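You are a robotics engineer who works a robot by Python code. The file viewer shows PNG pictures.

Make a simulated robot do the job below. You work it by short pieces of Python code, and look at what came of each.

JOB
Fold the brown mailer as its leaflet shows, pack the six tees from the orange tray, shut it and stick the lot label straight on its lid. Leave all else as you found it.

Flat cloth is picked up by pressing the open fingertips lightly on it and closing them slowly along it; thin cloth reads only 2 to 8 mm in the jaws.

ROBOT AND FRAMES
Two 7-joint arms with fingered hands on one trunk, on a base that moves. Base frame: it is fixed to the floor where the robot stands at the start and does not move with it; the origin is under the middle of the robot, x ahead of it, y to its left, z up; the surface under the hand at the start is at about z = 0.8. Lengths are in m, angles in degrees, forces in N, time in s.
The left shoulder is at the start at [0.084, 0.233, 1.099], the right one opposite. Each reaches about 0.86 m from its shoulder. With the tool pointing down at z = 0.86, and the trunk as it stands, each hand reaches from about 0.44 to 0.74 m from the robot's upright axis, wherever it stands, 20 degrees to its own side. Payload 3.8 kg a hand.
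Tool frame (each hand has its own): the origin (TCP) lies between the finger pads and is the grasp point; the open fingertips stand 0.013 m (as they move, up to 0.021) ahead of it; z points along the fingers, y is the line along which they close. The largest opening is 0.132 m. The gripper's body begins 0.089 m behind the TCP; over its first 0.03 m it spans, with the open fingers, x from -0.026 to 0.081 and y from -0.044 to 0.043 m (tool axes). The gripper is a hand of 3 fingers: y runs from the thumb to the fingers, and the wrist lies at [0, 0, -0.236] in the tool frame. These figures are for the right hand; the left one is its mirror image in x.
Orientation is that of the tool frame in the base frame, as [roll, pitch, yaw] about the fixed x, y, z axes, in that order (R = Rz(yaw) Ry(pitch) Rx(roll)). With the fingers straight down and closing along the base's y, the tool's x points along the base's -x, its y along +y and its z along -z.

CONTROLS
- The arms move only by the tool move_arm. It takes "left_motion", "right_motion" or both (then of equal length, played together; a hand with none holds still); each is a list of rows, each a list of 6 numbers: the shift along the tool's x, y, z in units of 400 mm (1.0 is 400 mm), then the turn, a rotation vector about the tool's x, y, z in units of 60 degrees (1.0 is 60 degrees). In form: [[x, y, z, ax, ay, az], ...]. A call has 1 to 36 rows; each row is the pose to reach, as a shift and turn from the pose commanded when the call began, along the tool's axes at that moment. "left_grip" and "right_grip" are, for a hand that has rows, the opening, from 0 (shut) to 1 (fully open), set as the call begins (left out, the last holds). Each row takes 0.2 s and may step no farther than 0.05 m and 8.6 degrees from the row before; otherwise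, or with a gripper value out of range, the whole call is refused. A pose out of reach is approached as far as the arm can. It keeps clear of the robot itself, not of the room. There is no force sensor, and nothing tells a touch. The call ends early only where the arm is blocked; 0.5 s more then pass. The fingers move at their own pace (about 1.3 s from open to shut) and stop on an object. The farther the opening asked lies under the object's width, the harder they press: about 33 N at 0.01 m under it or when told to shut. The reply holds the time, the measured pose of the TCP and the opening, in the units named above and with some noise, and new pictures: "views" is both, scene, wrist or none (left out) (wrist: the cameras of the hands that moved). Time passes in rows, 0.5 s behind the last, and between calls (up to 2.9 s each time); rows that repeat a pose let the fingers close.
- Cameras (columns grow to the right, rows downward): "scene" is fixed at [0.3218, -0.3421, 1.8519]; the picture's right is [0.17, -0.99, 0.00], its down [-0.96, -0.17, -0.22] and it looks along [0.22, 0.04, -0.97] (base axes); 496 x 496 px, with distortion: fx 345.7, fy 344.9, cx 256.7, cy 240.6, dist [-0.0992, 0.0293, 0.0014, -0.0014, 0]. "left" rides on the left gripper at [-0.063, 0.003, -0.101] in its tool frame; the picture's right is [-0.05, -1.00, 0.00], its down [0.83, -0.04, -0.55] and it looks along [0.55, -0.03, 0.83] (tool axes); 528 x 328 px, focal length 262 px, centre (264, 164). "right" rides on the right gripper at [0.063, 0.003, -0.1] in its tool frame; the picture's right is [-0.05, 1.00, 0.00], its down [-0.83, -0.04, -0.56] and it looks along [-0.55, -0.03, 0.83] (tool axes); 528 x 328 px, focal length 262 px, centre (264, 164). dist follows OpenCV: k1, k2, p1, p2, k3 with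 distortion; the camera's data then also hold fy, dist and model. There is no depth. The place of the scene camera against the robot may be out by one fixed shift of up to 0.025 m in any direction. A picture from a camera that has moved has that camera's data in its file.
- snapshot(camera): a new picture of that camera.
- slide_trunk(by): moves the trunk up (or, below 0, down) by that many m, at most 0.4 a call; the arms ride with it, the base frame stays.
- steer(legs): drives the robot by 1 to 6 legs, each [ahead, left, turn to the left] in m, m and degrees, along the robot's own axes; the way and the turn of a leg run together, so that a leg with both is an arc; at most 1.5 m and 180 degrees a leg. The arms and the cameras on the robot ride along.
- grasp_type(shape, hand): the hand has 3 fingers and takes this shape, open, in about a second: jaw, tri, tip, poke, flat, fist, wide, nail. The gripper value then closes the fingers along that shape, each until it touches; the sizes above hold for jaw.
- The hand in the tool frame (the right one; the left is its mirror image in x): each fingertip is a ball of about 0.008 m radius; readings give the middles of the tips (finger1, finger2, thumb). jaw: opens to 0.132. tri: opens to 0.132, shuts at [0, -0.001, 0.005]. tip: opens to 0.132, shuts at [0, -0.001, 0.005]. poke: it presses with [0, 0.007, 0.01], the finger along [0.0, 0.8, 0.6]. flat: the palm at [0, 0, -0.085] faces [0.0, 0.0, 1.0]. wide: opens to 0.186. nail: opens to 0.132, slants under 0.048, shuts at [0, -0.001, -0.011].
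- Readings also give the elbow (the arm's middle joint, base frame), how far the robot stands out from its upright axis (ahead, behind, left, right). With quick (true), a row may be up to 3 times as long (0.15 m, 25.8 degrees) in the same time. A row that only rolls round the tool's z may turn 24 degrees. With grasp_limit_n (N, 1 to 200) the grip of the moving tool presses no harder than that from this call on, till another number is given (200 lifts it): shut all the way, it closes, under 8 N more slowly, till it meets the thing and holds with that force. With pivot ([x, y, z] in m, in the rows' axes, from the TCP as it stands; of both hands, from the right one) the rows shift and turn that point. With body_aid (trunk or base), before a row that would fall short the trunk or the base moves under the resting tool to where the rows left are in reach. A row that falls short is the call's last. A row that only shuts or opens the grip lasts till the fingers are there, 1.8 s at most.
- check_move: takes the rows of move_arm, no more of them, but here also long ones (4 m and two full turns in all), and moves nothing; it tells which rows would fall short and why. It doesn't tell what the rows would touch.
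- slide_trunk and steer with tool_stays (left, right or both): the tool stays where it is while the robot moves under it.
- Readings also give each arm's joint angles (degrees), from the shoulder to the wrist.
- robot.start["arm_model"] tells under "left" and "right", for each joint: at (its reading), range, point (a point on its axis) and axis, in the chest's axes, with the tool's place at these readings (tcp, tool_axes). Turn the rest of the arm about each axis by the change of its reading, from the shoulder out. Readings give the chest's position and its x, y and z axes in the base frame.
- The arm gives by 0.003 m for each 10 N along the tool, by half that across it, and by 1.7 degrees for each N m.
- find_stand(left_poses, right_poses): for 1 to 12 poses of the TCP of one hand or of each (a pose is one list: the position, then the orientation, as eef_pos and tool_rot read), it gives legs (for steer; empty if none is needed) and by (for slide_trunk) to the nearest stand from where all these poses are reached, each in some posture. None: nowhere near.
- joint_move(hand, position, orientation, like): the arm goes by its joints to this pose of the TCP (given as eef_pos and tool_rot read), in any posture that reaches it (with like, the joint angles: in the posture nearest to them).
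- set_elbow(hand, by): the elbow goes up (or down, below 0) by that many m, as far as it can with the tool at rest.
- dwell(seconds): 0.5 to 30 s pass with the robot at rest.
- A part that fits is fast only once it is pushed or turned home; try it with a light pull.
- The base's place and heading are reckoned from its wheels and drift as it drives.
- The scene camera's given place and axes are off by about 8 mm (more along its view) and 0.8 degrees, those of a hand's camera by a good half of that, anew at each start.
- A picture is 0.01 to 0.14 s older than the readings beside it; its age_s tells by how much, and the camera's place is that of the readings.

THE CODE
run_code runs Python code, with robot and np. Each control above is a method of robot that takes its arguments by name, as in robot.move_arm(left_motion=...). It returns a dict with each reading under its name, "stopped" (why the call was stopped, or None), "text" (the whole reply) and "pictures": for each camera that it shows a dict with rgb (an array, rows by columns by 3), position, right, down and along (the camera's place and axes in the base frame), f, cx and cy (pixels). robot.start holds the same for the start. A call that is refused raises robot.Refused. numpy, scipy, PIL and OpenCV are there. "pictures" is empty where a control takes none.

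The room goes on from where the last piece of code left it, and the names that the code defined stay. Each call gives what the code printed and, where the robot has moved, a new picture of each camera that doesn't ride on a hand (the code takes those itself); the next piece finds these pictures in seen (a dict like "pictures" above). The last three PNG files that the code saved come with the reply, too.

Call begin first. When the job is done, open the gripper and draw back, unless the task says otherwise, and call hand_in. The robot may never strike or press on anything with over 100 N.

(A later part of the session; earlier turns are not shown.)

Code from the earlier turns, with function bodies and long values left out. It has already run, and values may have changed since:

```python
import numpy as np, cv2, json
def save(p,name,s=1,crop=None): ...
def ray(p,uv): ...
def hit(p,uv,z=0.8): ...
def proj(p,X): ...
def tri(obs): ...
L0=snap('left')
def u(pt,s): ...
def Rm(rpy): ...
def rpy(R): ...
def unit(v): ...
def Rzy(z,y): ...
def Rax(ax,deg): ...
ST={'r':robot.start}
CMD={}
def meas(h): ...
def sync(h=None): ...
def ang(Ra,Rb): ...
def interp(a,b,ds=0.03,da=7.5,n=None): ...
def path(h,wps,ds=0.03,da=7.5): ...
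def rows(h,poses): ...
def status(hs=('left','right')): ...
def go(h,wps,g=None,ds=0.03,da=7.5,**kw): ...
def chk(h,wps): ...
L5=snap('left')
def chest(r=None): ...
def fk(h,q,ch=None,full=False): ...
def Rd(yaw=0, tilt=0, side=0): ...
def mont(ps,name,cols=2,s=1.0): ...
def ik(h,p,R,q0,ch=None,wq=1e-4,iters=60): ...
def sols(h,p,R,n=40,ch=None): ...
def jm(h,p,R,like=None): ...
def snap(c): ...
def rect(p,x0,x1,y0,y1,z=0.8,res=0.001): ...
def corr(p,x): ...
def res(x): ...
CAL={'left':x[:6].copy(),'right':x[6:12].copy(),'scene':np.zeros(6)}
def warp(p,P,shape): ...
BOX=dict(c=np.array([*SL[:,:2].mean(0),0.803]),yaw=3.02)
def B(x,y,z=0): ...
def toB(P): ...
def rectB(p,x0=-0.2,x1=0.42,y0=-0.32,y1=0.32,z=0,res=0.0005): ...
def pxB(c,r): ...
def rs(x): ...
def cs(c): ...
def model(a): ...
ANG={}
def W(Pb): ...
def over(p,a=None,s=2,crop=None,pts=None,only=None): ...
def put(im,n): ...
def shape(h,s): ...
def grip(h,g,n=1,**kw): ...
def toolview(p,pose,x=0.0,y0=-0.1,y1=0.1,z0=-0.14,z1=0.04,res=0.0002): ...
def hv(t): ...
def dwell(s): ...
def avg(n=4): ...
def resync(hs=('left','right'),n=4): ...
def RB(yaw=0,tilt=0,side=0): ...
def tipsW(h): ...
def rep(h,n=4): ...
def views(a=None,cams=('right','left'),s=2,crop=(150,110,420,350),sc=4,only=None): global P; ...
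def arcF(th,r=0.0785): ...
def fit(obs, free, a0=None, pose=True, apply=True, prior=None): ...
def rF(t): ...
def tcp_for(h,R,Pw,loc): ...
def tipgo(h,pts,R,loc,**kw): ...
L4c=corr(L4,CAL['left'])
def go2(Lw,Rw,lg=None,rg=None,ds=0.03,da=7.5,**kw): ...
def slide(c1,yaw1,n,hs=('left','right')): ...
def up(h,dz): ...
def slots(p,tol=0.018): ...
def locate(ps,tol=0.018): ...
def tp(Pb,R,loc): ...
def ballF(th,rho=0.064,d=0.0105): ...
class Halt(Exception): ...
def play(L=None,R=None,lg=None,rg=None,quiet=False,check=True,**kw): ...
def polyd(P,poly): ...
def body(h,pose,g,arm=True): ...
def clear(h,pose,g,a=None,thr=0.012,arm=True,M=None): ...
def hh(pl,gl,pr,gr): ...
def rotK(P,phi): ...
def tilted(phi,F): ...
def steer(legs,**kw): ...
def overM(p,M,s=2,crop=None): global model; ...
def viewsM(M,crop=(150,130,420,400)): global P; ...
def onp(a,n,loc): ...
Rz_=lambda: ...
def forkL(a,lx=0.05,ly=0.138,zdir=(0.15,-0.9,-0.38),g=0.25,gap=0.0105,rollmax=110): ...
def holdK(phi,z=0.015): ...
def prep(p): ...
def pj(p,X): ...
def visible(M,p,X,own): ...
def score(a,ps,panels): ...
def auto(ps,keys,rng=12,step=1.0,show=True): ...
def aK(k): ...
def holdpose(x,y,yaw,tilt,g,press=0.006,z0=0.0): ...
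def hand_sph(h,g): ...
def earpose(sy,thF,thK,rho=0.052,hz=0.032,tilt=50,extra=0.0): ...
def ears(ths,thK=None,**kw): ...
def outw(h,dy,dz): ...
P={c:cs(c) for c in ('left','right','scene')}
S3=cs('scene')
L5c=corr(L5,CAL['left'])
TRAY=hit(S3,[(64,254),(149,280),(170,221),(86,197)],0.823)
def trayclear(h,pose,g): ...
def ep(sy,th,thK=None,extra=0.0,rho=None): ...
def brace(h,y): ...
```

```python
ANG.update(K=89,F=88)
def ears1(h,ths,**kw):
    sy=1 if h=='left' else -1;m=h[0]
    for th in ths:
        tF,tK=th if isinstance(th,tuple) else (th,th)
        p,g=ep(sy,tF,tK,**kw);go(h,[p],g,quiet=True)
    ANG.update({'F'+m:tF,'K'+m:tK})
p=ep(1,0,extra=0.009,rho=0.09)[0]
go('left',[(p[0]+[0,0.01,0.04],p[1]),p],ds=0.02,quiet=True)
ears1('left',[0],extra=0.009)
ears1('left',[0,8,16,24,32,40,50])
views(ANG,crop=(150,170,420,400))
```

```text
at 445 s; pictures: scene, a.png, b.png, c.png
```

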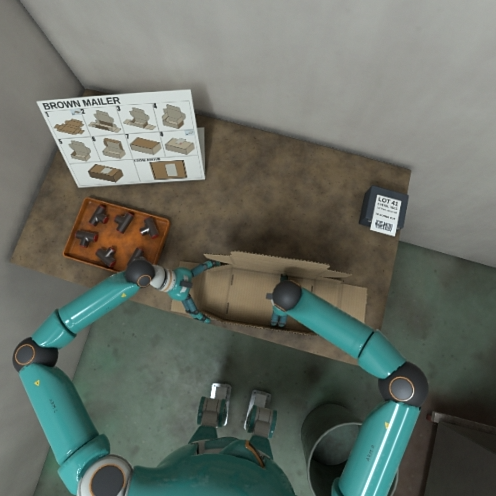

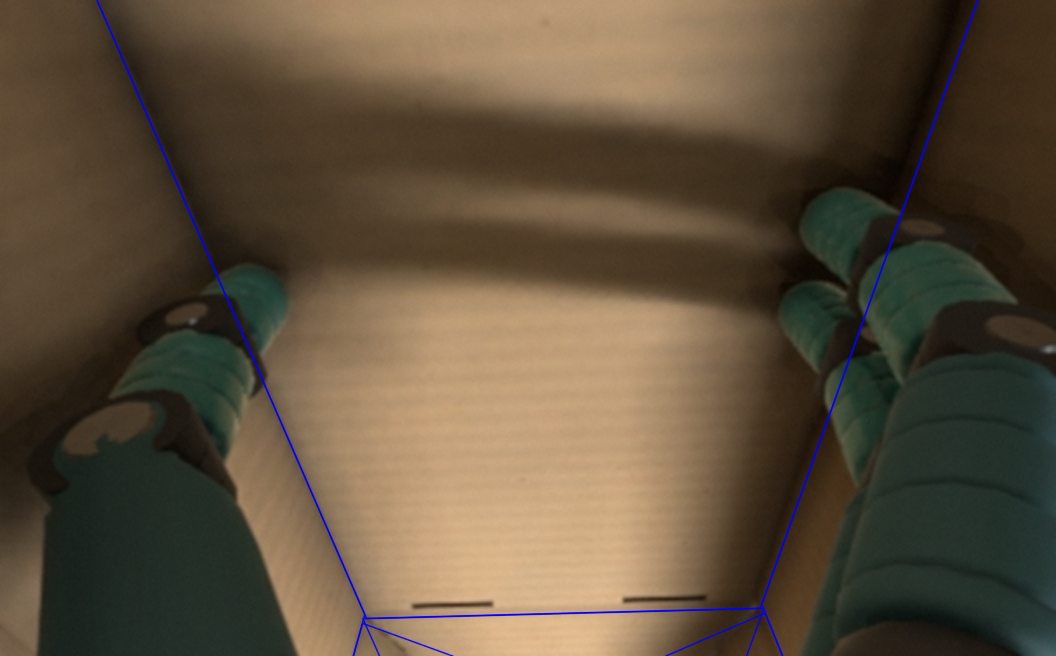

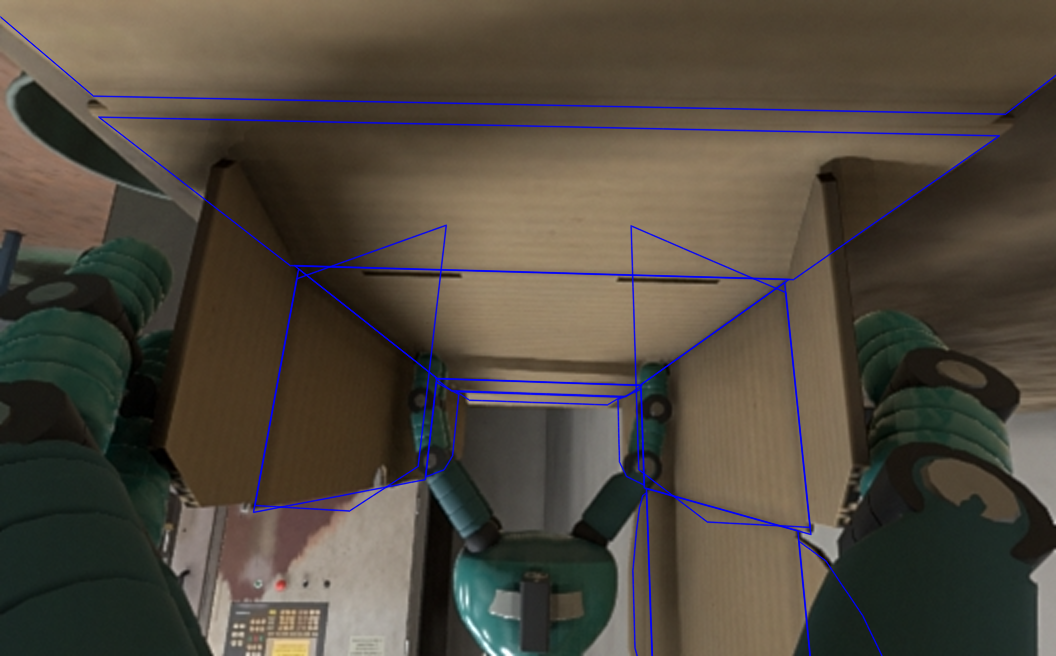

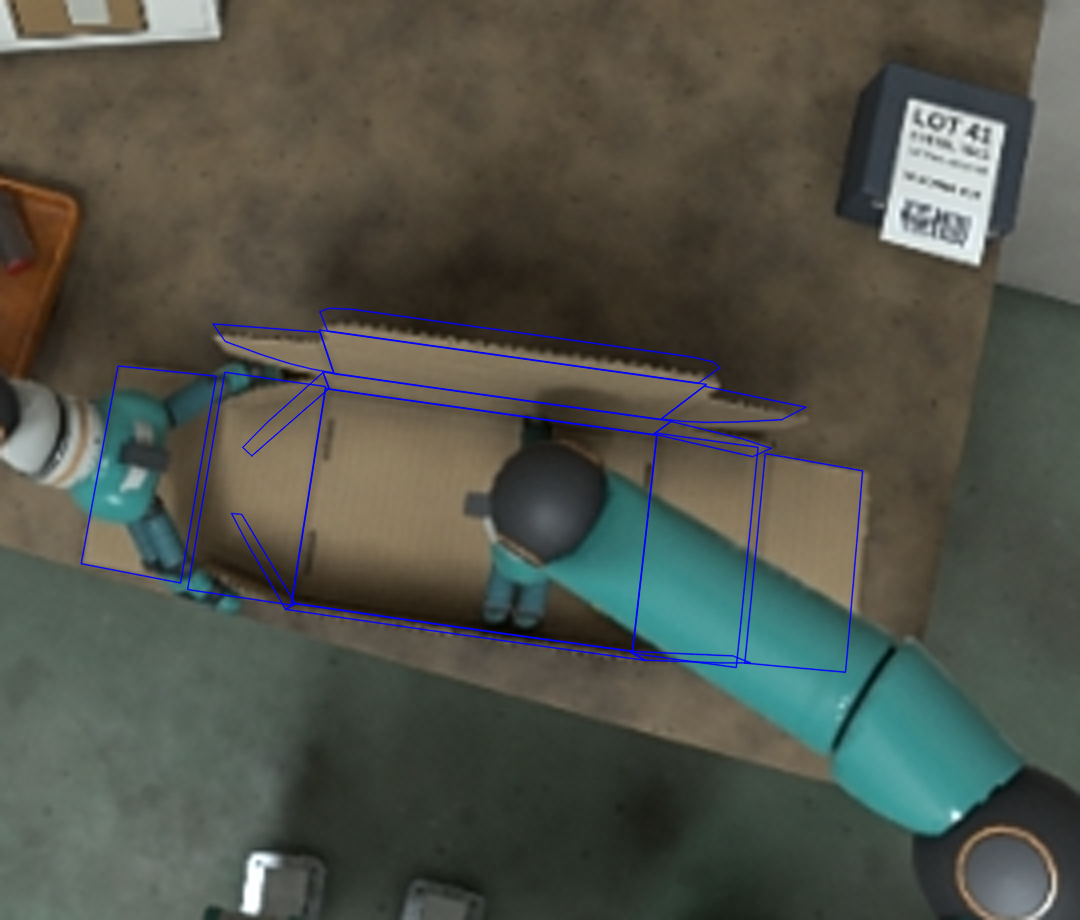

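```python
print(ep(1,50)[1],ST['r']['left_width'],ST['r']['left_fingertips'])
for i in range(4):
    dwell(1.0);print(ST['r']['left_width'],ST['r']['left_fingertips'])
status(['left'])
put(over(cs('left'),ANG),'a.png')
```

```text
0.42451054064499005 0.1589 [[-0.0115, 0.0834, -0.0012], [0.012, 0.0825, -0.0003], [0.0002, -0.083, -0.0024]]
0.1589 [[-0.0115, 0.0834, -0.0012], [0.012, 0.0825, -0.0003], [0.0002, -0.083, -0.0024]]
0.1589 [[-0.0115, 0.0834, -0.0012], [0.012, 0.0825, -0.0003], [0.0002, -0.083, -0.0024]]
0.1589 [[-0.0115, 0.0834, -0.0012], [0.012, 0.0825, -0.0003], [0.0002, -0.083, -0.0024]]
0.1589 [[-0.0115, 0.0834, -0.0012], [0.012, 0.0825, -0.0003], [0.0002, -0.083, -0.0024]]
left pos [ 0.3713 -0.2188  0.8335] rpy [179.8, -42.4, -90.7] err mm [ 1.4 -0.4  0.3] deg 0.4 w 0.1589 q [79.0, 70.9, -59.6, 96.5, -61.5, 56.9, 29.4] elb [0.1403, 0.1225, 1.0485]
at 449 s; pictures: scene, a.png
```

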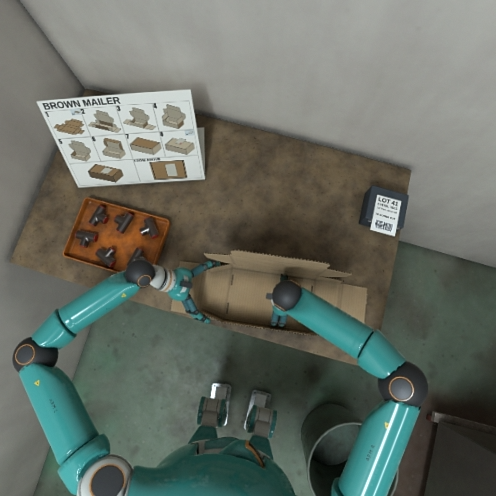

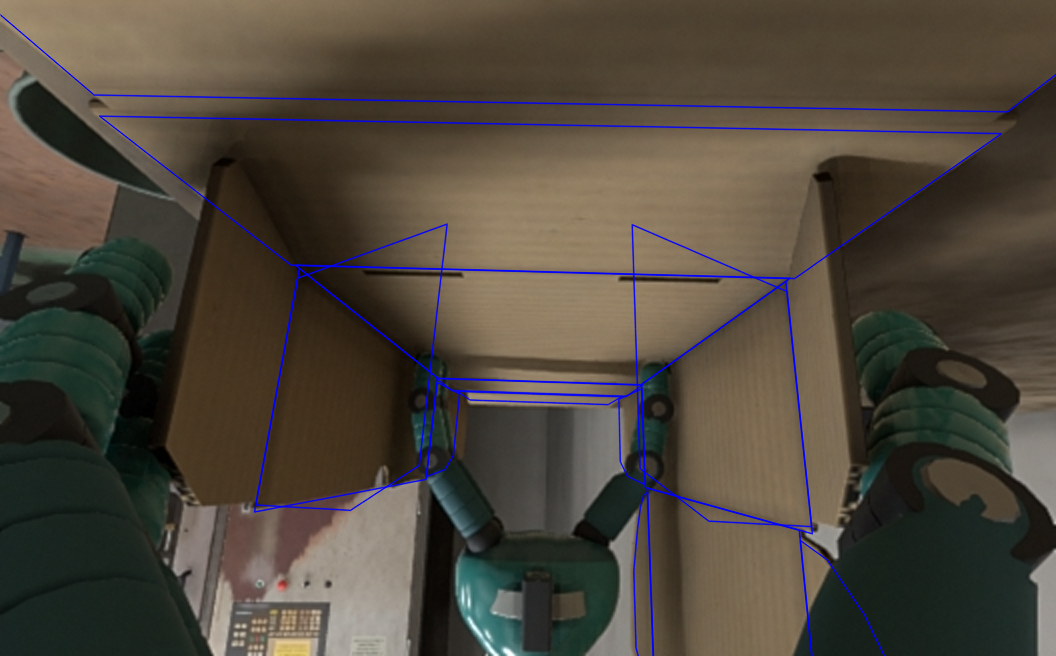

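```python
grip('left',1,2)
go('left',[outw('left',0.03,0.012),outw('left',0.045,0.07)],ds=0.015,quiet=True)
shape('left','jaw');grip('left',0.03,3)
ANG.update(Fl=5,Kl=3)
def touch(h,R,g,a,n,loc,side=-1,gap=0.002,tip=(0,0,0.005),back=0.0):
    # pose with 'tip' over local point loc of panel n, on its outer (side=-1) or inner face, nearest hand part at 'gap'
    M=model(a);Rp,t=M['_'+n];nb=Rp[:,2]*side;C,r,tag=hand_sph(h,g);Rb=Rz_().T@R;C=(C-np.array(tip))@Rb.T
    P0=Rp@np.array([*loc,0])+t;s=0.06
    for i in range(40):
        d=(polyd(C+P0+nb*s,M[n])-r).min()-gap
        if abs(d)<1e-4:break
        s-=d*0.9
    return tp(P0+nb*(s+back),R,tip)
def earp(h,w,th,rho=0.058,hz=0.03,back=0.0,R=None):
    sy=1 if h=='left' else -1;n=w+h[0];sx=-1 if w=='F' else 1
    return touch(h,R if R is not None else RB(90,-sy*42),0.03,dict(ANG,**{n:th}),n,(sx*hz,sy*rho),back=back)
for w in 'KF':
  for th in (0,20,45,70,90,110,133):
    p=earp('left',w,th);print(w,th,toB(p[0]),clear('left',p,0.03,dict(ANG,**{w+'l':th})),trayclear('left',p,.03))
```

```text
left g 1 w 0.185 [[-0.0124, 0.1022, -0.0134], [0.012, 0.1006, -0.0106], [-0.0002, -0.1021, -0.0158]]
left jaw 0.1321 [[-0.0118, 0.0752, 0.0056], [0.0125, 0.0758, 0.0047], [-0.0001, -0.0754, 0.0027]]
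left g 0.03 w 0.0033 [[-0.0122, 0.0093, 0.0054], [0.0122, 0.0092, 0.0052], [0.0002, -0.01, 0.0035]]
K 0 [0.1283 0.1863 0.0329] {'Kl': (2, 'f2')} (39, 'cam')
K 20 [0.0962 0.1952 0.0335] {'Kl': (2, 'f2')} (38, 'cam')
K 45 [0.0599 0.1883 0.0341] {'Kl': (2, 'f2')} (42, 'cam')
K 70 [0.0342 0.1664 0.0345] {'Kl': (2, 'f3')} (53, 'cam')
K 90 [0.024  0.1467 0.0347] {'Kl': (2, 'f3')} (66, 'cam')
K 110 [0.022  0.1238 0.0348] {'Kl': (2, 'f3')} (84, 'cam')
K 133 [0.0276 0.1017 0.0347] {'K': (4, 't1'), 'Kl': (2, 't1'), 'D': (12, 't1'), 'Dl': (9, 't1')} (102, 'cam')
F 0 [-0.1282  0.1863  0.0321] {'Fl': (2, 't2')} (128, 'cam')
F 20 [-0.0883  0.1922  0.0335] {'Fl': (2, 't2')} (93, 'cam')
F 45 [-0.0523  0.1801  0.0348] {'Fl': (2, 't2')} (69, 'cam')
F 70 [-0.0337  0.1636  0.0354] {'Fl': (2, 'f3')} (67, 'cam')
F 90 [-0.0246  0.1467  0.0357] {'Fl': (2, 'f3')} (74, 'cam')
F 110 [-0.0215  0.1266  0.0358] {'Fl': (2, 'f3')} (88, 'cam')
F 133 [-0.0228  0.1074  0.0358] {'F': (11, 'f1'), 'Fl': (2, 'f2')} (104, 'cam')
at 458 s; pictures: scene
```

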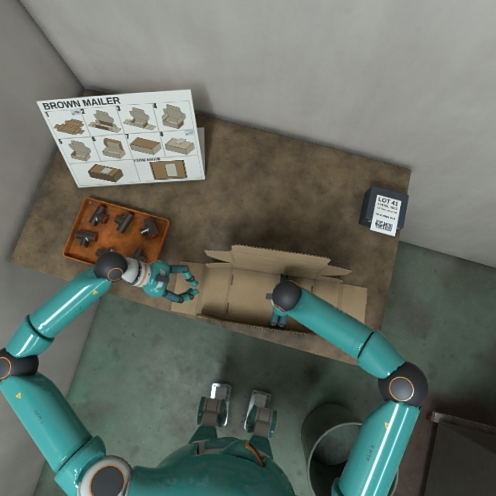

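```python
def Rside(sy,tilt,roll,swing=0):
    # tool leaning outward to side sy; roll 0 = closing axis along box x (yaw 90); swing turns the lean about the vertical
    return Rax([0,0,1],swing)@RB(90,-sy*tilt)@Rax([0,0,1],roll)
for w,roll,tilt in (('K',90,48),('K',60,48),('F',90,40),('F',60,40)):
  print(w,roll,Rside(1,tilt,roll)[:,0])
  for th in (0,20,45,70,90,110,133):
    p=earp('left',w,th,hz=0.033,R=Rside(1,tilt,roll));print('  ',th,toB(p[0]),clear('left',p,0.03,dict(ANG,**{w+'l':th})),trayclear('left',p,.03))
```

```text
K 90 [-0.9992 -0.041   0.    ]
   0 [0.1041 0.1867 0.036 ] {'Kl': (2, 'f3')} (73, 'palm')
   20 [0.0811 0.1901 0.0364] {'Kl': (2, 'f3')} (73, 'palm')
   45 [0.0523 0.181  0.0369] {'Kl': (2, 'f3')} (83, 'palm')
   70 [0.0322 0.1614 0.0372] {'Kl': (2, 't3')} (100, 'palm')
   90 [0.0241 0.1426 0.0374] {'Kl': (2, 't3')} (116, 'palm')
   110 [0.0229 0.1216 0.0374] {'Kl': (2, 't3')} (134, 'palm')
   133 [0.029  0.1006 0.0373] {'Kl': (2, 'f3'), 'Dl': (4, 'cam')} (141, 'arm')
K 60 [-0.8516 -0.3698  0.3716]
   0 [0.1152 0.1867 0.0358] {'Kl': (2, 'f2')} (60, 'cam')
   20 [0.0839 0.1911 0.0363] {'Kl': (2, 'f3')} (60, 'cam')
   45 [0.0549 0.1835 0.0368] {'Kl': (2, 'f3')} (65, 'cam')
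   70 [0.0327 0.1627 0.0372] {'Kl': (2, 'f3')} (78, 'cam')
   90 [0.0241 0.1419 0.0374] {'Kl': (2, 't3')} (92, 'cam')
   110 [0.0227 0.1222 0.0374] {'Kl': (2, 't3')} (107, 'cam')
   133 [0.0291 0.1005 0.0373] {'Kl': (2, 't2')} (124, 'cam')
F 90 [-0.9992 -0.041   0.    ]
   0 [-0.1046  0.1862  0.036 ] {'Fl': (2, 'f3')} (134, 'cam')
   20 [-0.0815  0.1895  0.0369] {'Fl': (2, 'f3')} (122, 'f1')
   45 [-0.0527  0.1803  0.0379] {'Fl': (2, 'f3')} (117, 'palm')
   70 [-0.0331  0.1617  0.0385] {'Fl': (2, 't3')} (124, 'palm')
   90 [-0.0247  0.1429  0.0388] {'Fl': (2, 't3')} (137, 'palm')
   110 [-0.0233  0.1219  0.0389] {'Fl': (2, 't3')} (155, 'palm')
   133 [-0.0298  0.0999  0.0387] {'Fl': (2, 'f3')} (174, 'palm')
F 60 [-0.8496 -0.4182  0.3214]
   0 [-0.1092  0.1862  0.0359] {'Fl': (2, 't2')} (99, 'cam')
   20 [-0.0857  0.191   0.0367] {'Fl': (2, 't2')} (91, 'cam')
   45 [-0.0558  0.1834  0.0377] {'Fl': (2, 't2')} (93, 'cam')
   70 [-0.0333  0.1622  0.0385] {'Fl': (2, 't3')} (104, 'cam')
   90 [-0.0247  0.1422  0.0388] {'Fl': (2, 't3')} (117, 'cam')
   110 [-0.0229  0.1228  0.0389] {'Fl': (2, 'f3')} (131, 'cam')
   133 [-0.0271  0.1028  0.0388] {'Fl': (2, 'f3')} (147, 'cam')
at 458 s; pictures: none, as the robot has not moved
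```

```python
def fold_ear(h,w,th0,th1,R,approach=True):
    sy=1 if h=='left' else -1
    if approach:
        p=earp(h,w,th0,rho=0.11,hz=0.04,back=0.014,R=R);p2=earp(h,w,th0,hz=0.033,back=0.014,R=R)
        p=(p2[0]+B(0,sy*0.045,0.012)-B(0,0,0),R)
        go(h,[(p[0]+[0,0,0.04],R),p,p2],ds=0.025,quiet=True)
    go(h,[earp(h,w,t,hz=0.033,R=R) for t in np.r_[np.arange(th0,th1,7),th1]],quiet=True)
    im=over(cs('scene'),dict(ANG,**{w+h[0]:th1}),4,(180,240,340,350))
    go(h,[earp(h,w,t,hz=0.033,R=R) for t in np.arange(th1-8,60,-10)],quiet=True)
    return im
RK=Rside(1,48,65)
im=fold_ear('left','K',0,128,RK)
ANG['Kl']=83
views(ANG,crop=(150,170,420,400));put(im,'a.png')
```

```text
at 467 s; pictures: scene, b.png, c.png, a.png
```

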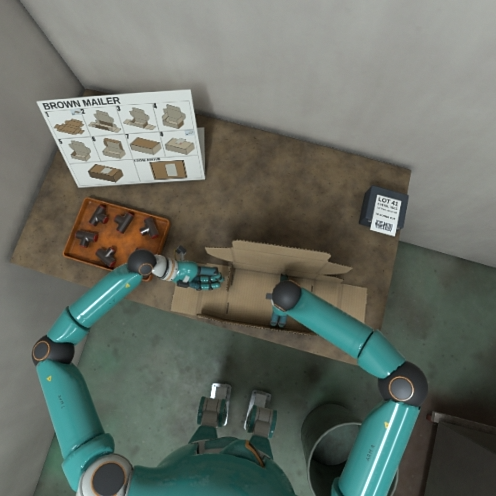

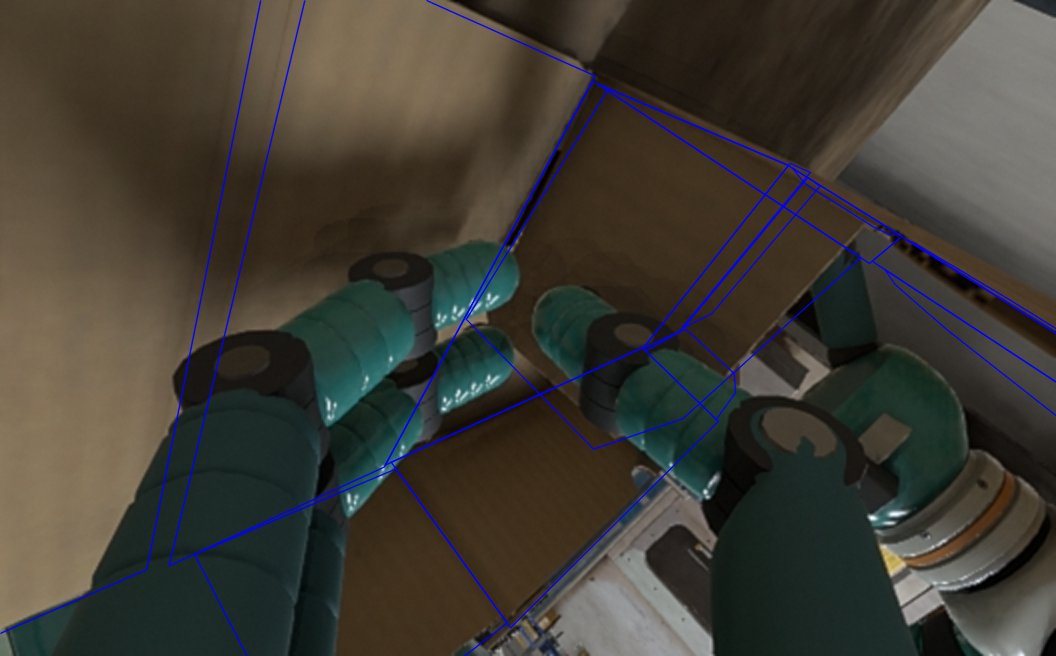

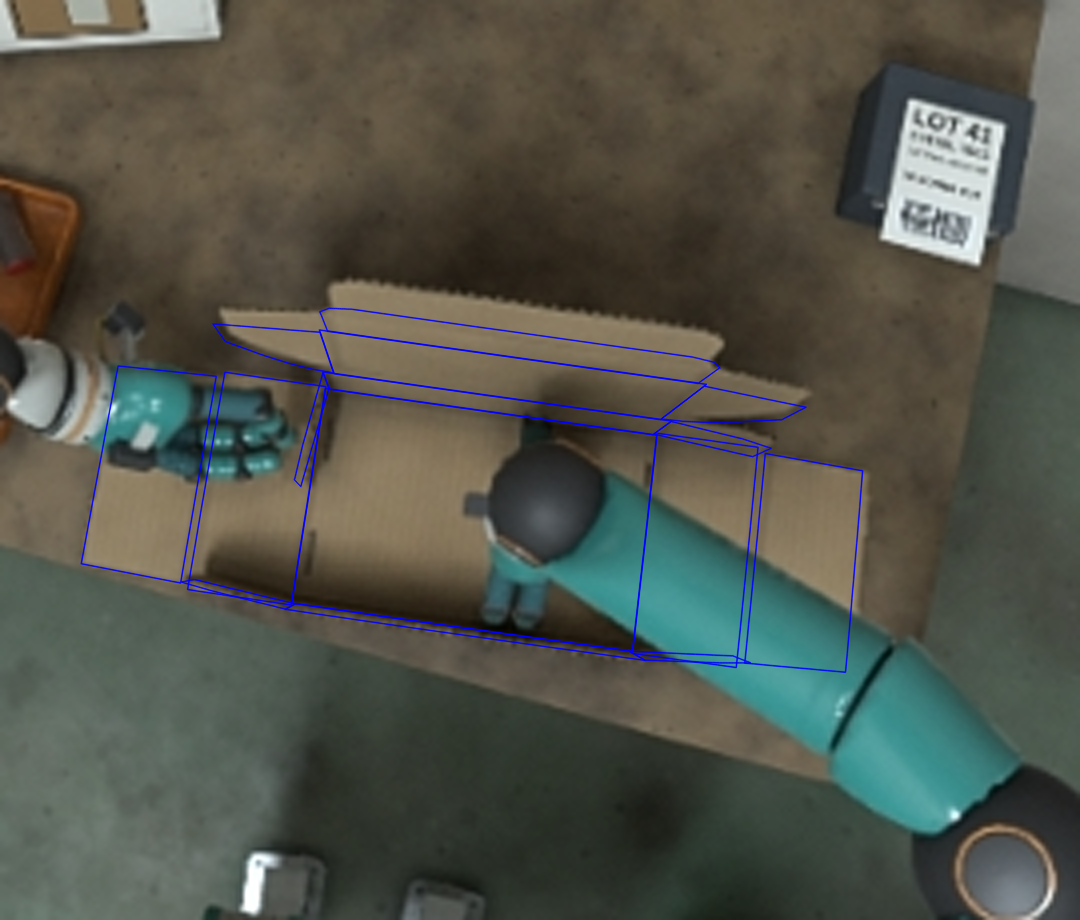

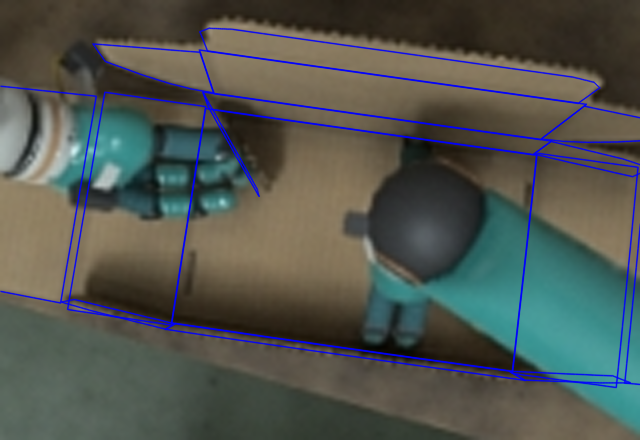

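```python
RF=Rside(1,42,80)
go('left',[outw('left',0.04,0.0),outw('left',0.08,0.03)],quiet=True)
im=fold_ear('left','F',5,128,RF)
go('left',[outw('left',0.03,0.005),outw('left',0.06,0.06)],quiet=True)
go('left',[(B(-0.02,0.17,0.14),RB(90,5))],g=0.6,quiet=True)
ANG.update(Fl=80,Kl=80,K=87)
views(ANG,cams=('left',),crop=(150,170,420,400));put(im,'b.png')
```

```text
at 481 s; pictures: scene, a.png, c.png, b.png
```

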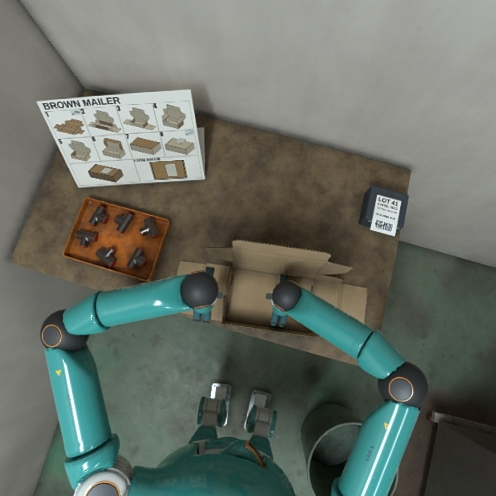

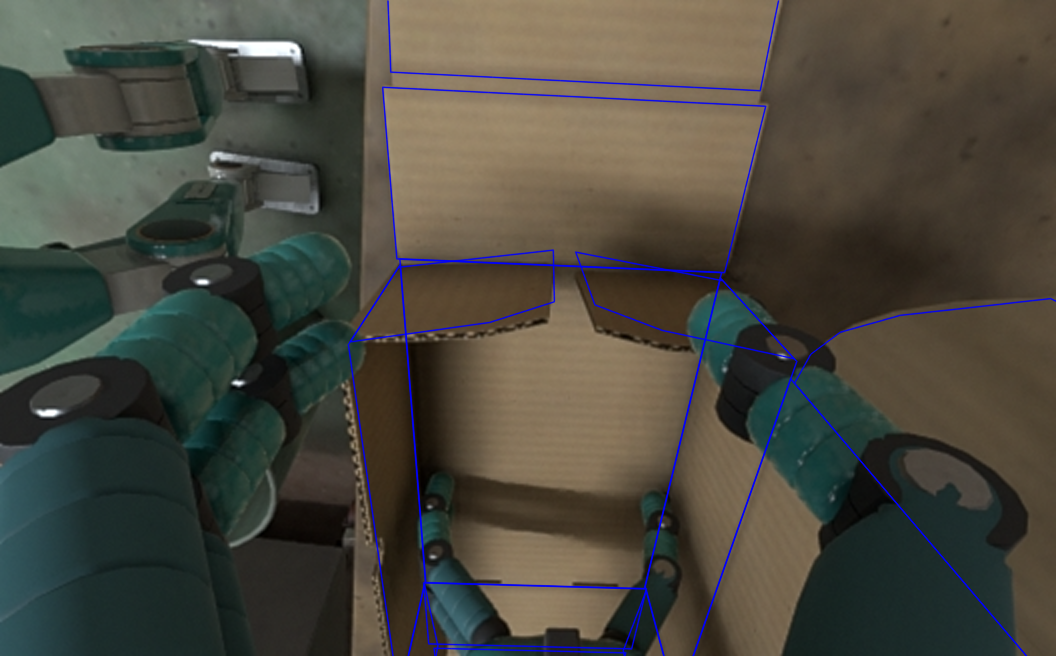

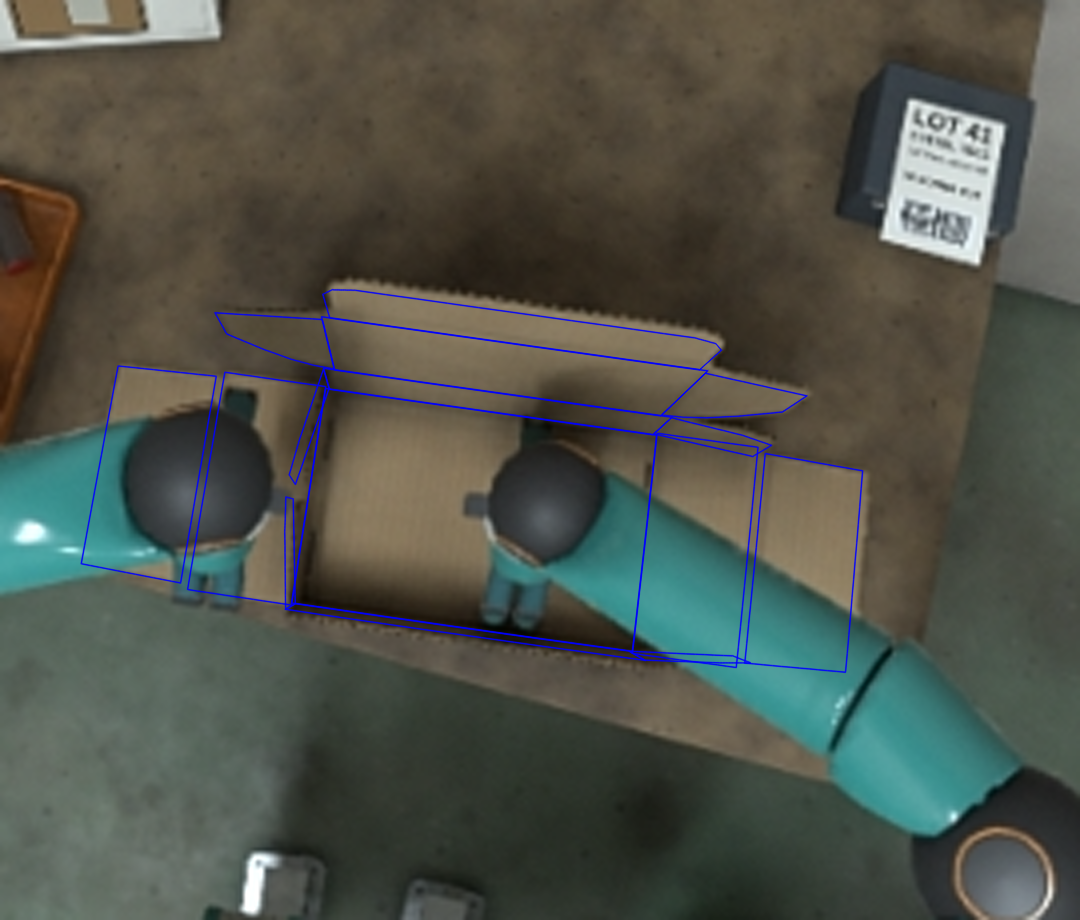

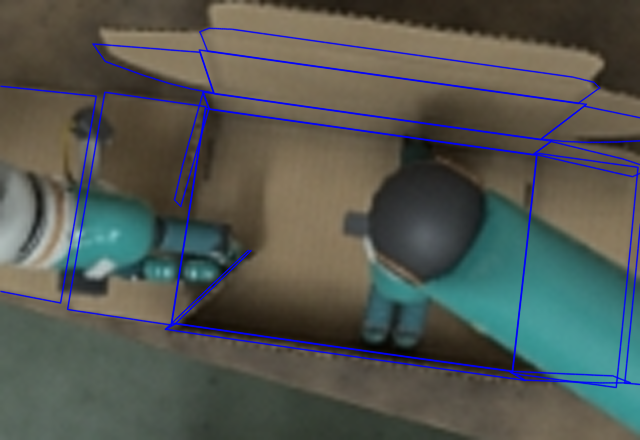

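```python
fit([(P['left'],u((547,321),2),'Fl',2),(P['left'],u((553,268),2),'Fl',1),(P['left'],u((596,331),2),'Kl',2),(P['left'],u((574,271),2),'Kl',1)],['Fl','Kl','F','K'],pose=False)
save(P['left'],'a.png',6,(160,110,380,200))
def unbrace(h):
    go(h,[up(h,0.010)],ds=0.005,quiet=True);grip(h,0.55,2);go(h,[up(h,0.11)],ds=0.025,quiet=True)
unbrace('right')
go('right',[(B(-0.01,-0.2,0.15),RB(90,0))],quiet=True)
go('left',[(B(-0.01,0.11,0.15),RB(90,0))],quiet=True)
locate([cs('left'),cs('right')])
brace('left',0.03)
go('right',[(B(0.0,-0.27,0.13),RB(90,20))],g=0.03,quiet=True)
views(ANG,cams=('right',),crop=(150,170,420,400))
```

```text
{'Fl': np.float64(85.4), 'Kl': np.float64(87.1), 'F': np.float64(85.1), 'K': np.float64(84.7)} box [ 0.3798 -0.3927  0.803 ] 2.35 res [ 0.   0.5  0.1 -0.6  0.2 -0.7 -0.7  0.7]
right g 0.55 w 0.0729 [[0.0118, 0.0437, 0.0043], [-0.0123, 0.0443, 0.0052], [0.0004, -0.0453, 0.0049]]
box [ 0.3807 -0.3918  0.803 ] 2.23 [2, 3, 2, 3] res mm [1.  0.4 0.5 0.8]
left g 0.9 w 0.1185 [[-0.0123, 0.0666, 0.0061], [0.0123, 0.0662, 0.0057], [0.0004, -0.0693, 0.0034]]
left cmd [0.001  0.03   0.0085] meas [0.0009 0.0292 0.0131] d [-0.1 -0.8  4.6] rot [-0.2  0.1  0.2] tipsB [[-0.0671, 0.0414, 0.008], [-0.0661, 0.0175, 0.0079], [0.0702, 0.0285, 0.0095]]
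at 497 s; pictures: scene, a.png, c.png
```

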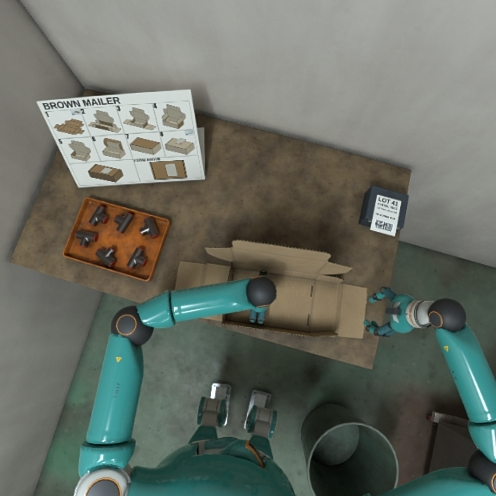

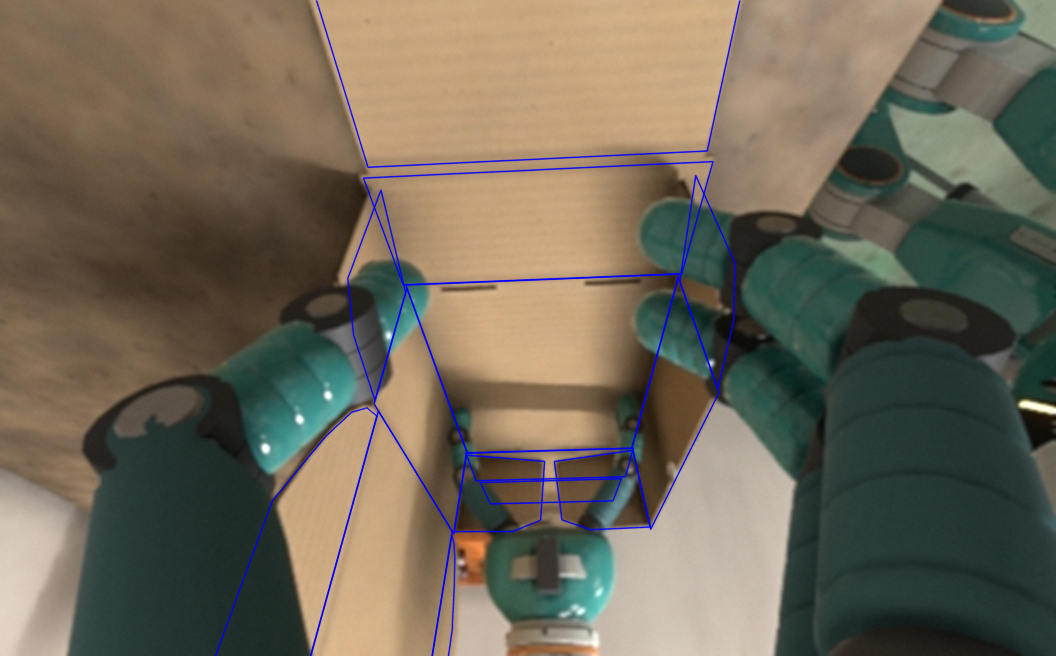

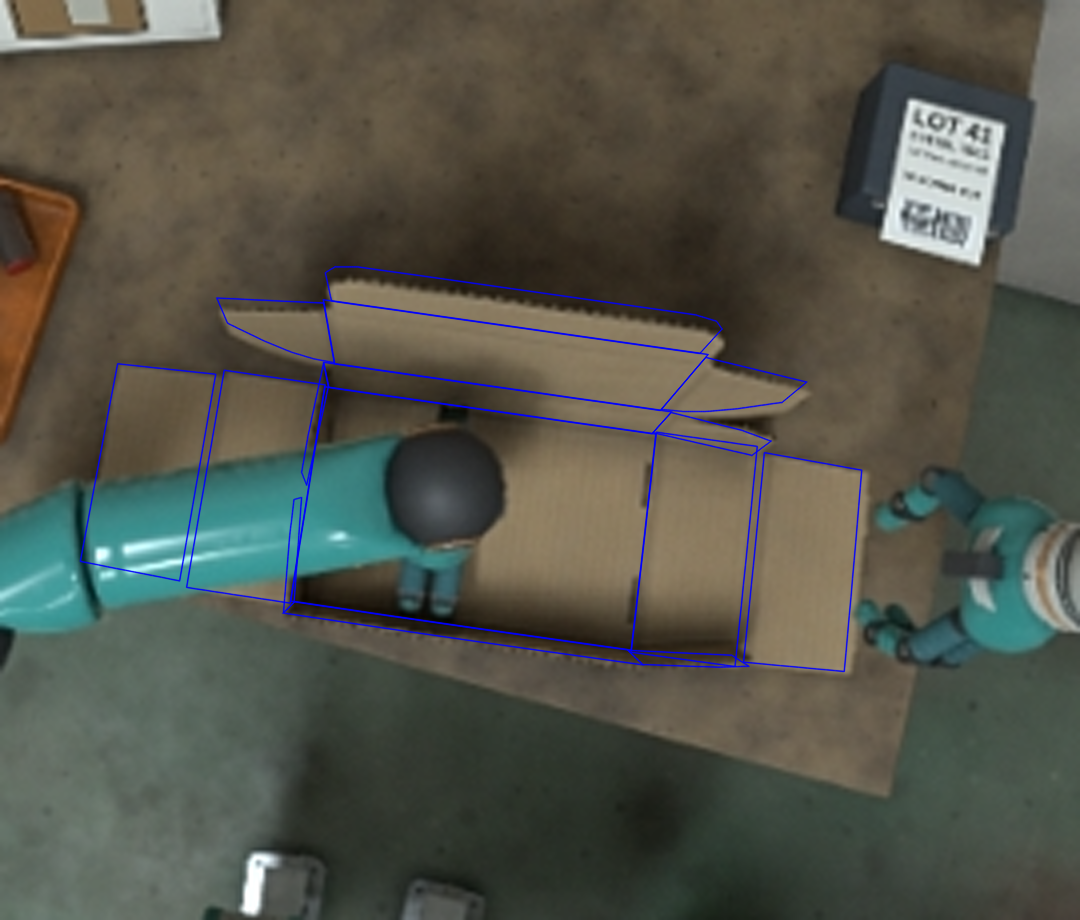

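```python
grip('right',0.03,3)
ANG.update(F=87,K=87,Fr=10,Kr=3)
RK=Rside(-1,48,-65);RF=Rside(-1,42,-80)
for w,R in (('K',RK),('F',RF)):
    print([clear('right',earp('right',w,th,hz=0.033,R=R),0.03,dict(ANG,**{w+'r':th})) for th in (0,90,128)])
im1=fold_ear('right','K',0,128,RK)
go('right',[outw('right',0.04,0.0),outw('right',0.08,0.03)],quiet=True)
im2=fold_ear('right','F',5,129,RF)
go('right',[outw('right',0.03,0.005),outw('right',0.06,0.06)],quiet=True)
go('right',[(B(-0.02,-0.17,0.14),RB(90,-5))],g=0.6,quiet=True)
ANG.update(Fr=86,Kr=86)
views(ANG,cams=('right',),crop=(150,170,420,400))
```

```text
right g 0.03 w 0.0044 [[0.0121, 0.009, 0.0053], [-0.0128, 0.0099, 0.0049], [0.0005, -0.011, 0.0042]]
[{'Kr': (2, 'f2')}, {'Kr': (2, 't3')}, {'Kr': (2, 't3')}]
[{'Fr': (2, 'f3')}, {'Fr': (2, 't3')}, {'Fr': (2, 'f3')}]
Traceback (most recent call last):
  File "code81", line 7, in <module>
    im1=fold_ear('right','K',0,128,RK)
  File "code78", line 7, in fold_ear
    go(h,[(p[0]+[0,0,0.04],R),p,p2],ds=0.025,quiet=True)
    ~~^^^^^^^^^^^^^^^^^^^^^^^^^^^^^^^^^^^^^^^^^^^^^^^^^^
  File "code3", line 56, in go
    return play(L=ps,lg=g,**kw) if h=='left' else play(R=ps,rg=g,**kw)
                                                  ~~~~^^^^^^^^^^^^^^^^
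  File "code42", line 15, in play
    if 'short' in t: raise Halt('NOT MOVED: '+t)
                     ^^^^^^^^^^^^^^^^^^^^^^^^^^^
Halt: NOT MOVED: right hand would fall short: row 11, 12 (row 11: the arm is stretched; short by 0.017 m and 1.0 degrees; another posture of the arm reaches the last pose; with body_aid the robot looks for a place from which the rows are in reach)
right fingertips at the last pose, as now bent (base frame): [[0.524, -0.579, 0.823], [0.501, -0.573, 0.83], [0.521, -0.564, 0.841]]
at 499 s; pictures: scene
```

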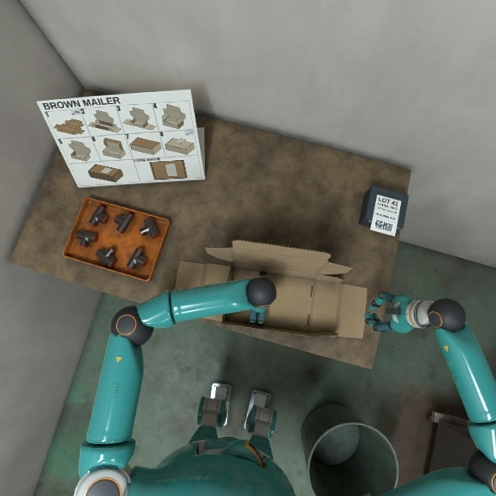

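```python
for tilt,roll,sw in ((48,-85,0),(55,-85,0),(48,-85,-8),(52,-80,-10)):
    R=Rside(-1,tilt,roll,sw);p2=earp('right','K',0,hz=0.033,back=0.010,R=R);p=(p2[0]+B(0,-0.045,0.012)-B(0,0,0),R)
    print(tilt,roll,sw,toB(p2[0]),[clear('right',earp('right','K',th,hz=0.033,R=R),0.03,dict(ANG,Kr=th)) for th in (0,90,128)],chk('right',[(p[0]+[0,0,0.04],R),p,p2])[:130])
```

```text
48 -85 0 [ 0.1166 -0.1867  0.0345] [{'Kr': (2, 'f2')}, {'Kr': (2, 't3')}, {'Kr': (2, 'f3'), 'Dr': (9, 'cam')}] every row is in reach
right fingertips at the last pose, as now bent (base frame): [[0.516, -0.577, 0.826], [0.492, -0.577, 0.827]
55 -85 0 [ 0.1169 -0.1871  0.0341] [{'Kr': (2, 'f2')}, {'Kr': (2, 't3')}, {'Kr': (2, 'f3')}] right hand would fall short: row 5 (row 5: the arm is stretched; short by 0.04 m and 0.0 degrees; another posture of the arm reach
48 -85 -8 [ 0.1206 -0.1867  0.0343] [{'Kr': (2, 'f2')}, {'Kr': (2, 't3')}, {'Kr': (2, 't3')}] every row is in reach
right fingertips at the last pose, as now bent (base frame): [[0.519, -0.578, 0.826], [0.495, -0.575, 0.826]
52 -80 -10 [ 0.1232 -0.1869  0.0339] [{'Kr': (2, 'f2')}, {'Kr': (2, 't3')}, {'Kr': (2, 't3')}] every row is in reach
right fingertips at the last pose, as now bent (base frame): [[0.521, -0.578, 0.824], [0.497, -0.573, 0.827]
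at 499 s; pictures: scene
```

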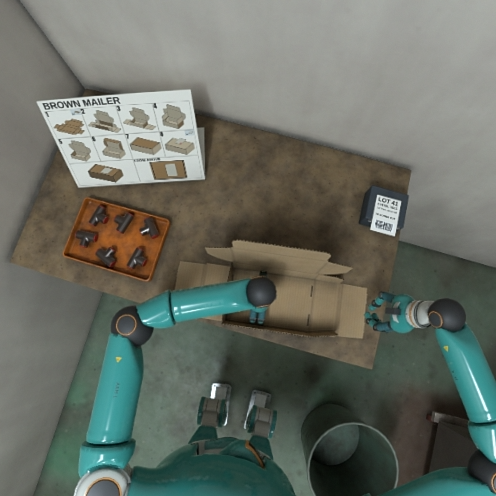

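```python
RK=Rside(-1,50,-82,-10)
im1=fold_ear('right','K',0,128,RK)
go('right',[outw('right',0.04,0.0),outw('right',0.08,0.03)],quiet=True)
im2=fold_ear('right','F',5,129,RF)
go('right',[outw('right',0.03,0.005),outw('right',0.06,0.06)],quiet=True)
go('right',[(B(-0.02,-0.17,0.14),RB(90,-5))],g=0.6,quiet=True)
ANG.update(Fr=86,Kr=86)
views(ANG,cams=('right',),crop=(150,170,420,400))
```

```text
at 524 s; pictures: scene, a.png, c.png
```

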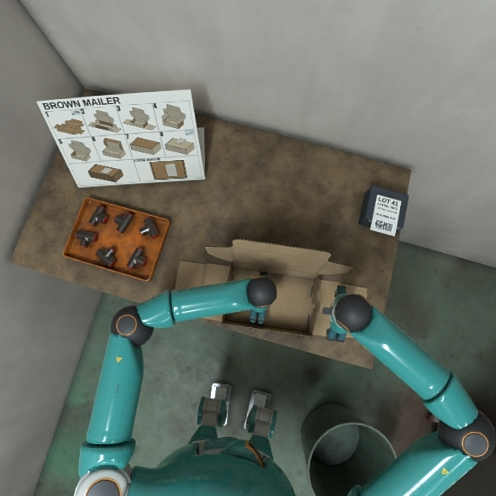

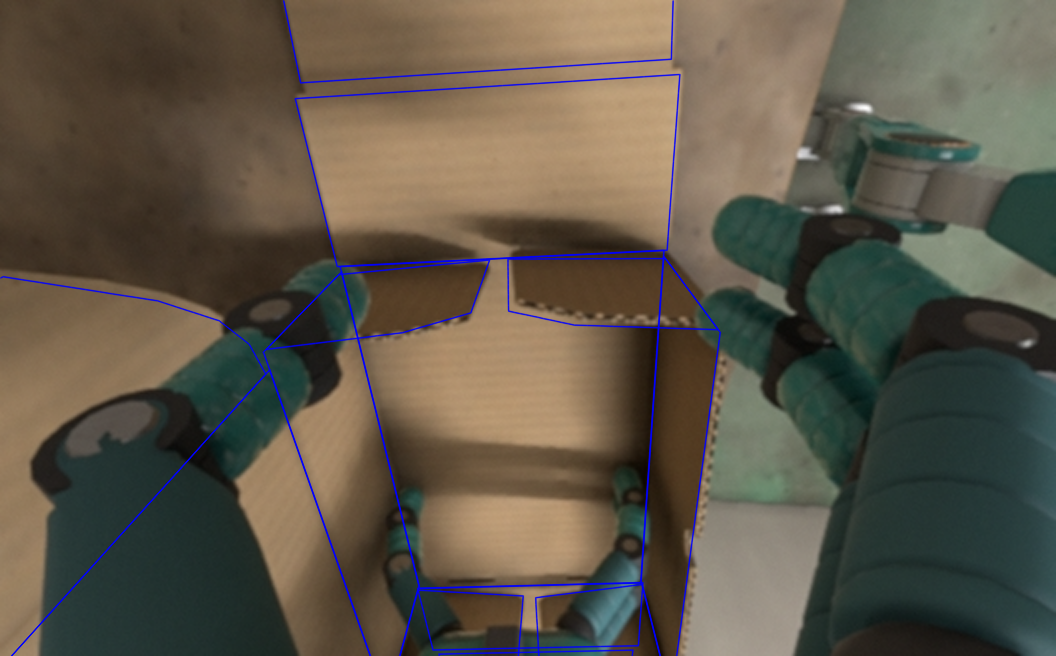

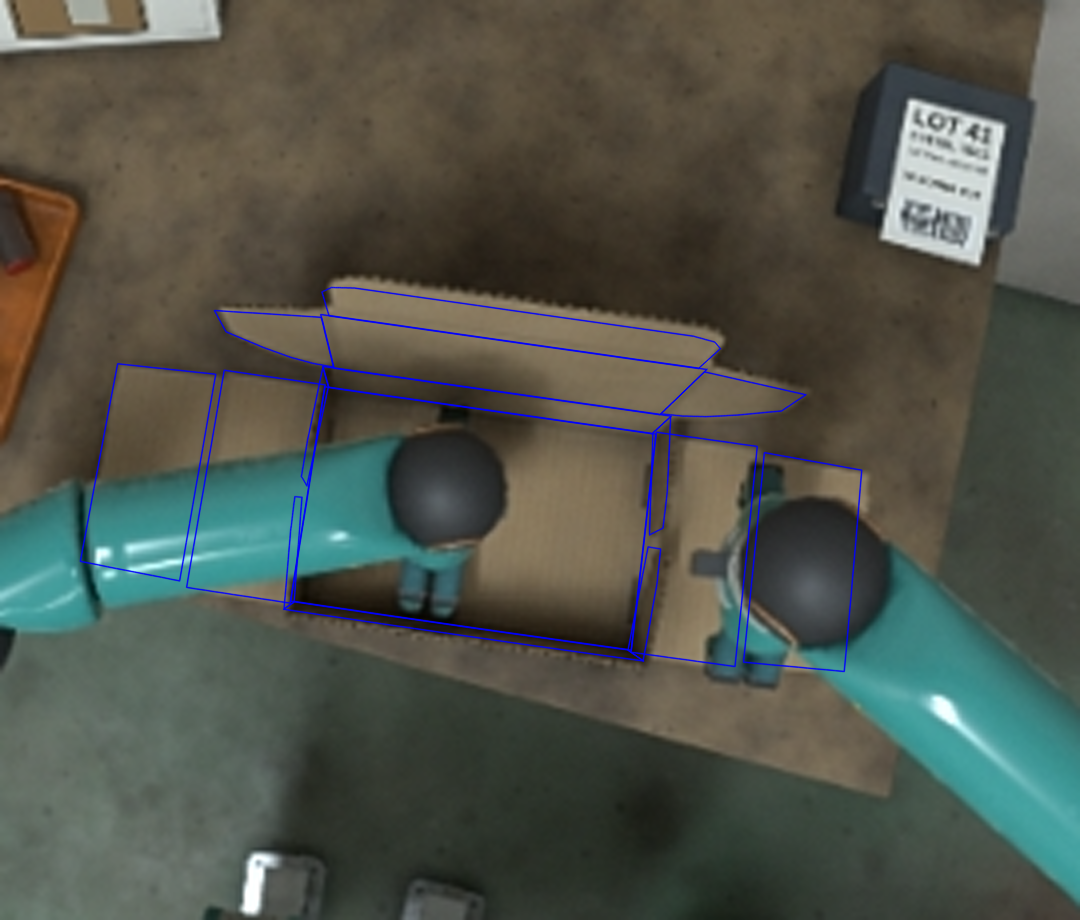

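```python
ANG.update(Fr=82,Kr=87,F=86,K=86)
go('left',[up('left',0.010)],ds=0.005,quiet=True);grip('left',0.55,2)
go('left',[(B(0.001,0.085,0.02),RB(90))],ds=0.02,quiet=True)
go('right',[(B(0.0,-0.085,0.14),RB(90))],g=0.55,quiet=True);resync()
go('right',[(B(0.001,-0.085,0.02),RB(90))],ds=0.02,quiet=True)
print(hh(CMD['left'],.9,CMD['right'],.9))
go2([(B(0.001,0.085,0.018),None)]*3,[(B(0.001,-0.085,0.018),None)]*3,0.92,0.92,quiet=True)
def edge_x(y): return 0.2599+0.0875*(y+0.4473)
slide([edge_x(-0.395)+0.047,-0.395],-5,14)
locate([cs('left'),cs('right')])
views(ANG,crop=(150,200,420,420))
```

```text
left g 0.55 w 0.0721 [[-0.0116, 0.044, 0.0047], [0.0117, 0.0443, 0.0046], [-0.0004, -0.0448, 0.004]]
(37, 'aux', 'aux')
left pos [ 0.3213 -0.3102  0.82  ] rpy [-179.9, 0.3, -95.0] err mm [ 1.4  0.2 -1. ] deg 0.5 w 0.1221 q [101.5, 44.9, -72.8, 103.0, -95.5, 88.2, 74.9] elb [0.2367, -0.0208, 1.0696]
right pos [ 0.3057 -0.4797  0.8219] rpy [-179.8, 0.1, -95.0] err mm [0.6 0.1 0.9] deg 0.2 w 0.1216 q [112.7, 60.0, -90.9, 113.5, -88.1, 73.4, 82.4] elb [0.2146, -0.7539, 1.1417]
few slots [(np.int64(2), array([-0.05  , -0.1292,  0.    ]))]
at 536 s; pictures: scene, a.png, b.png, c.png
```

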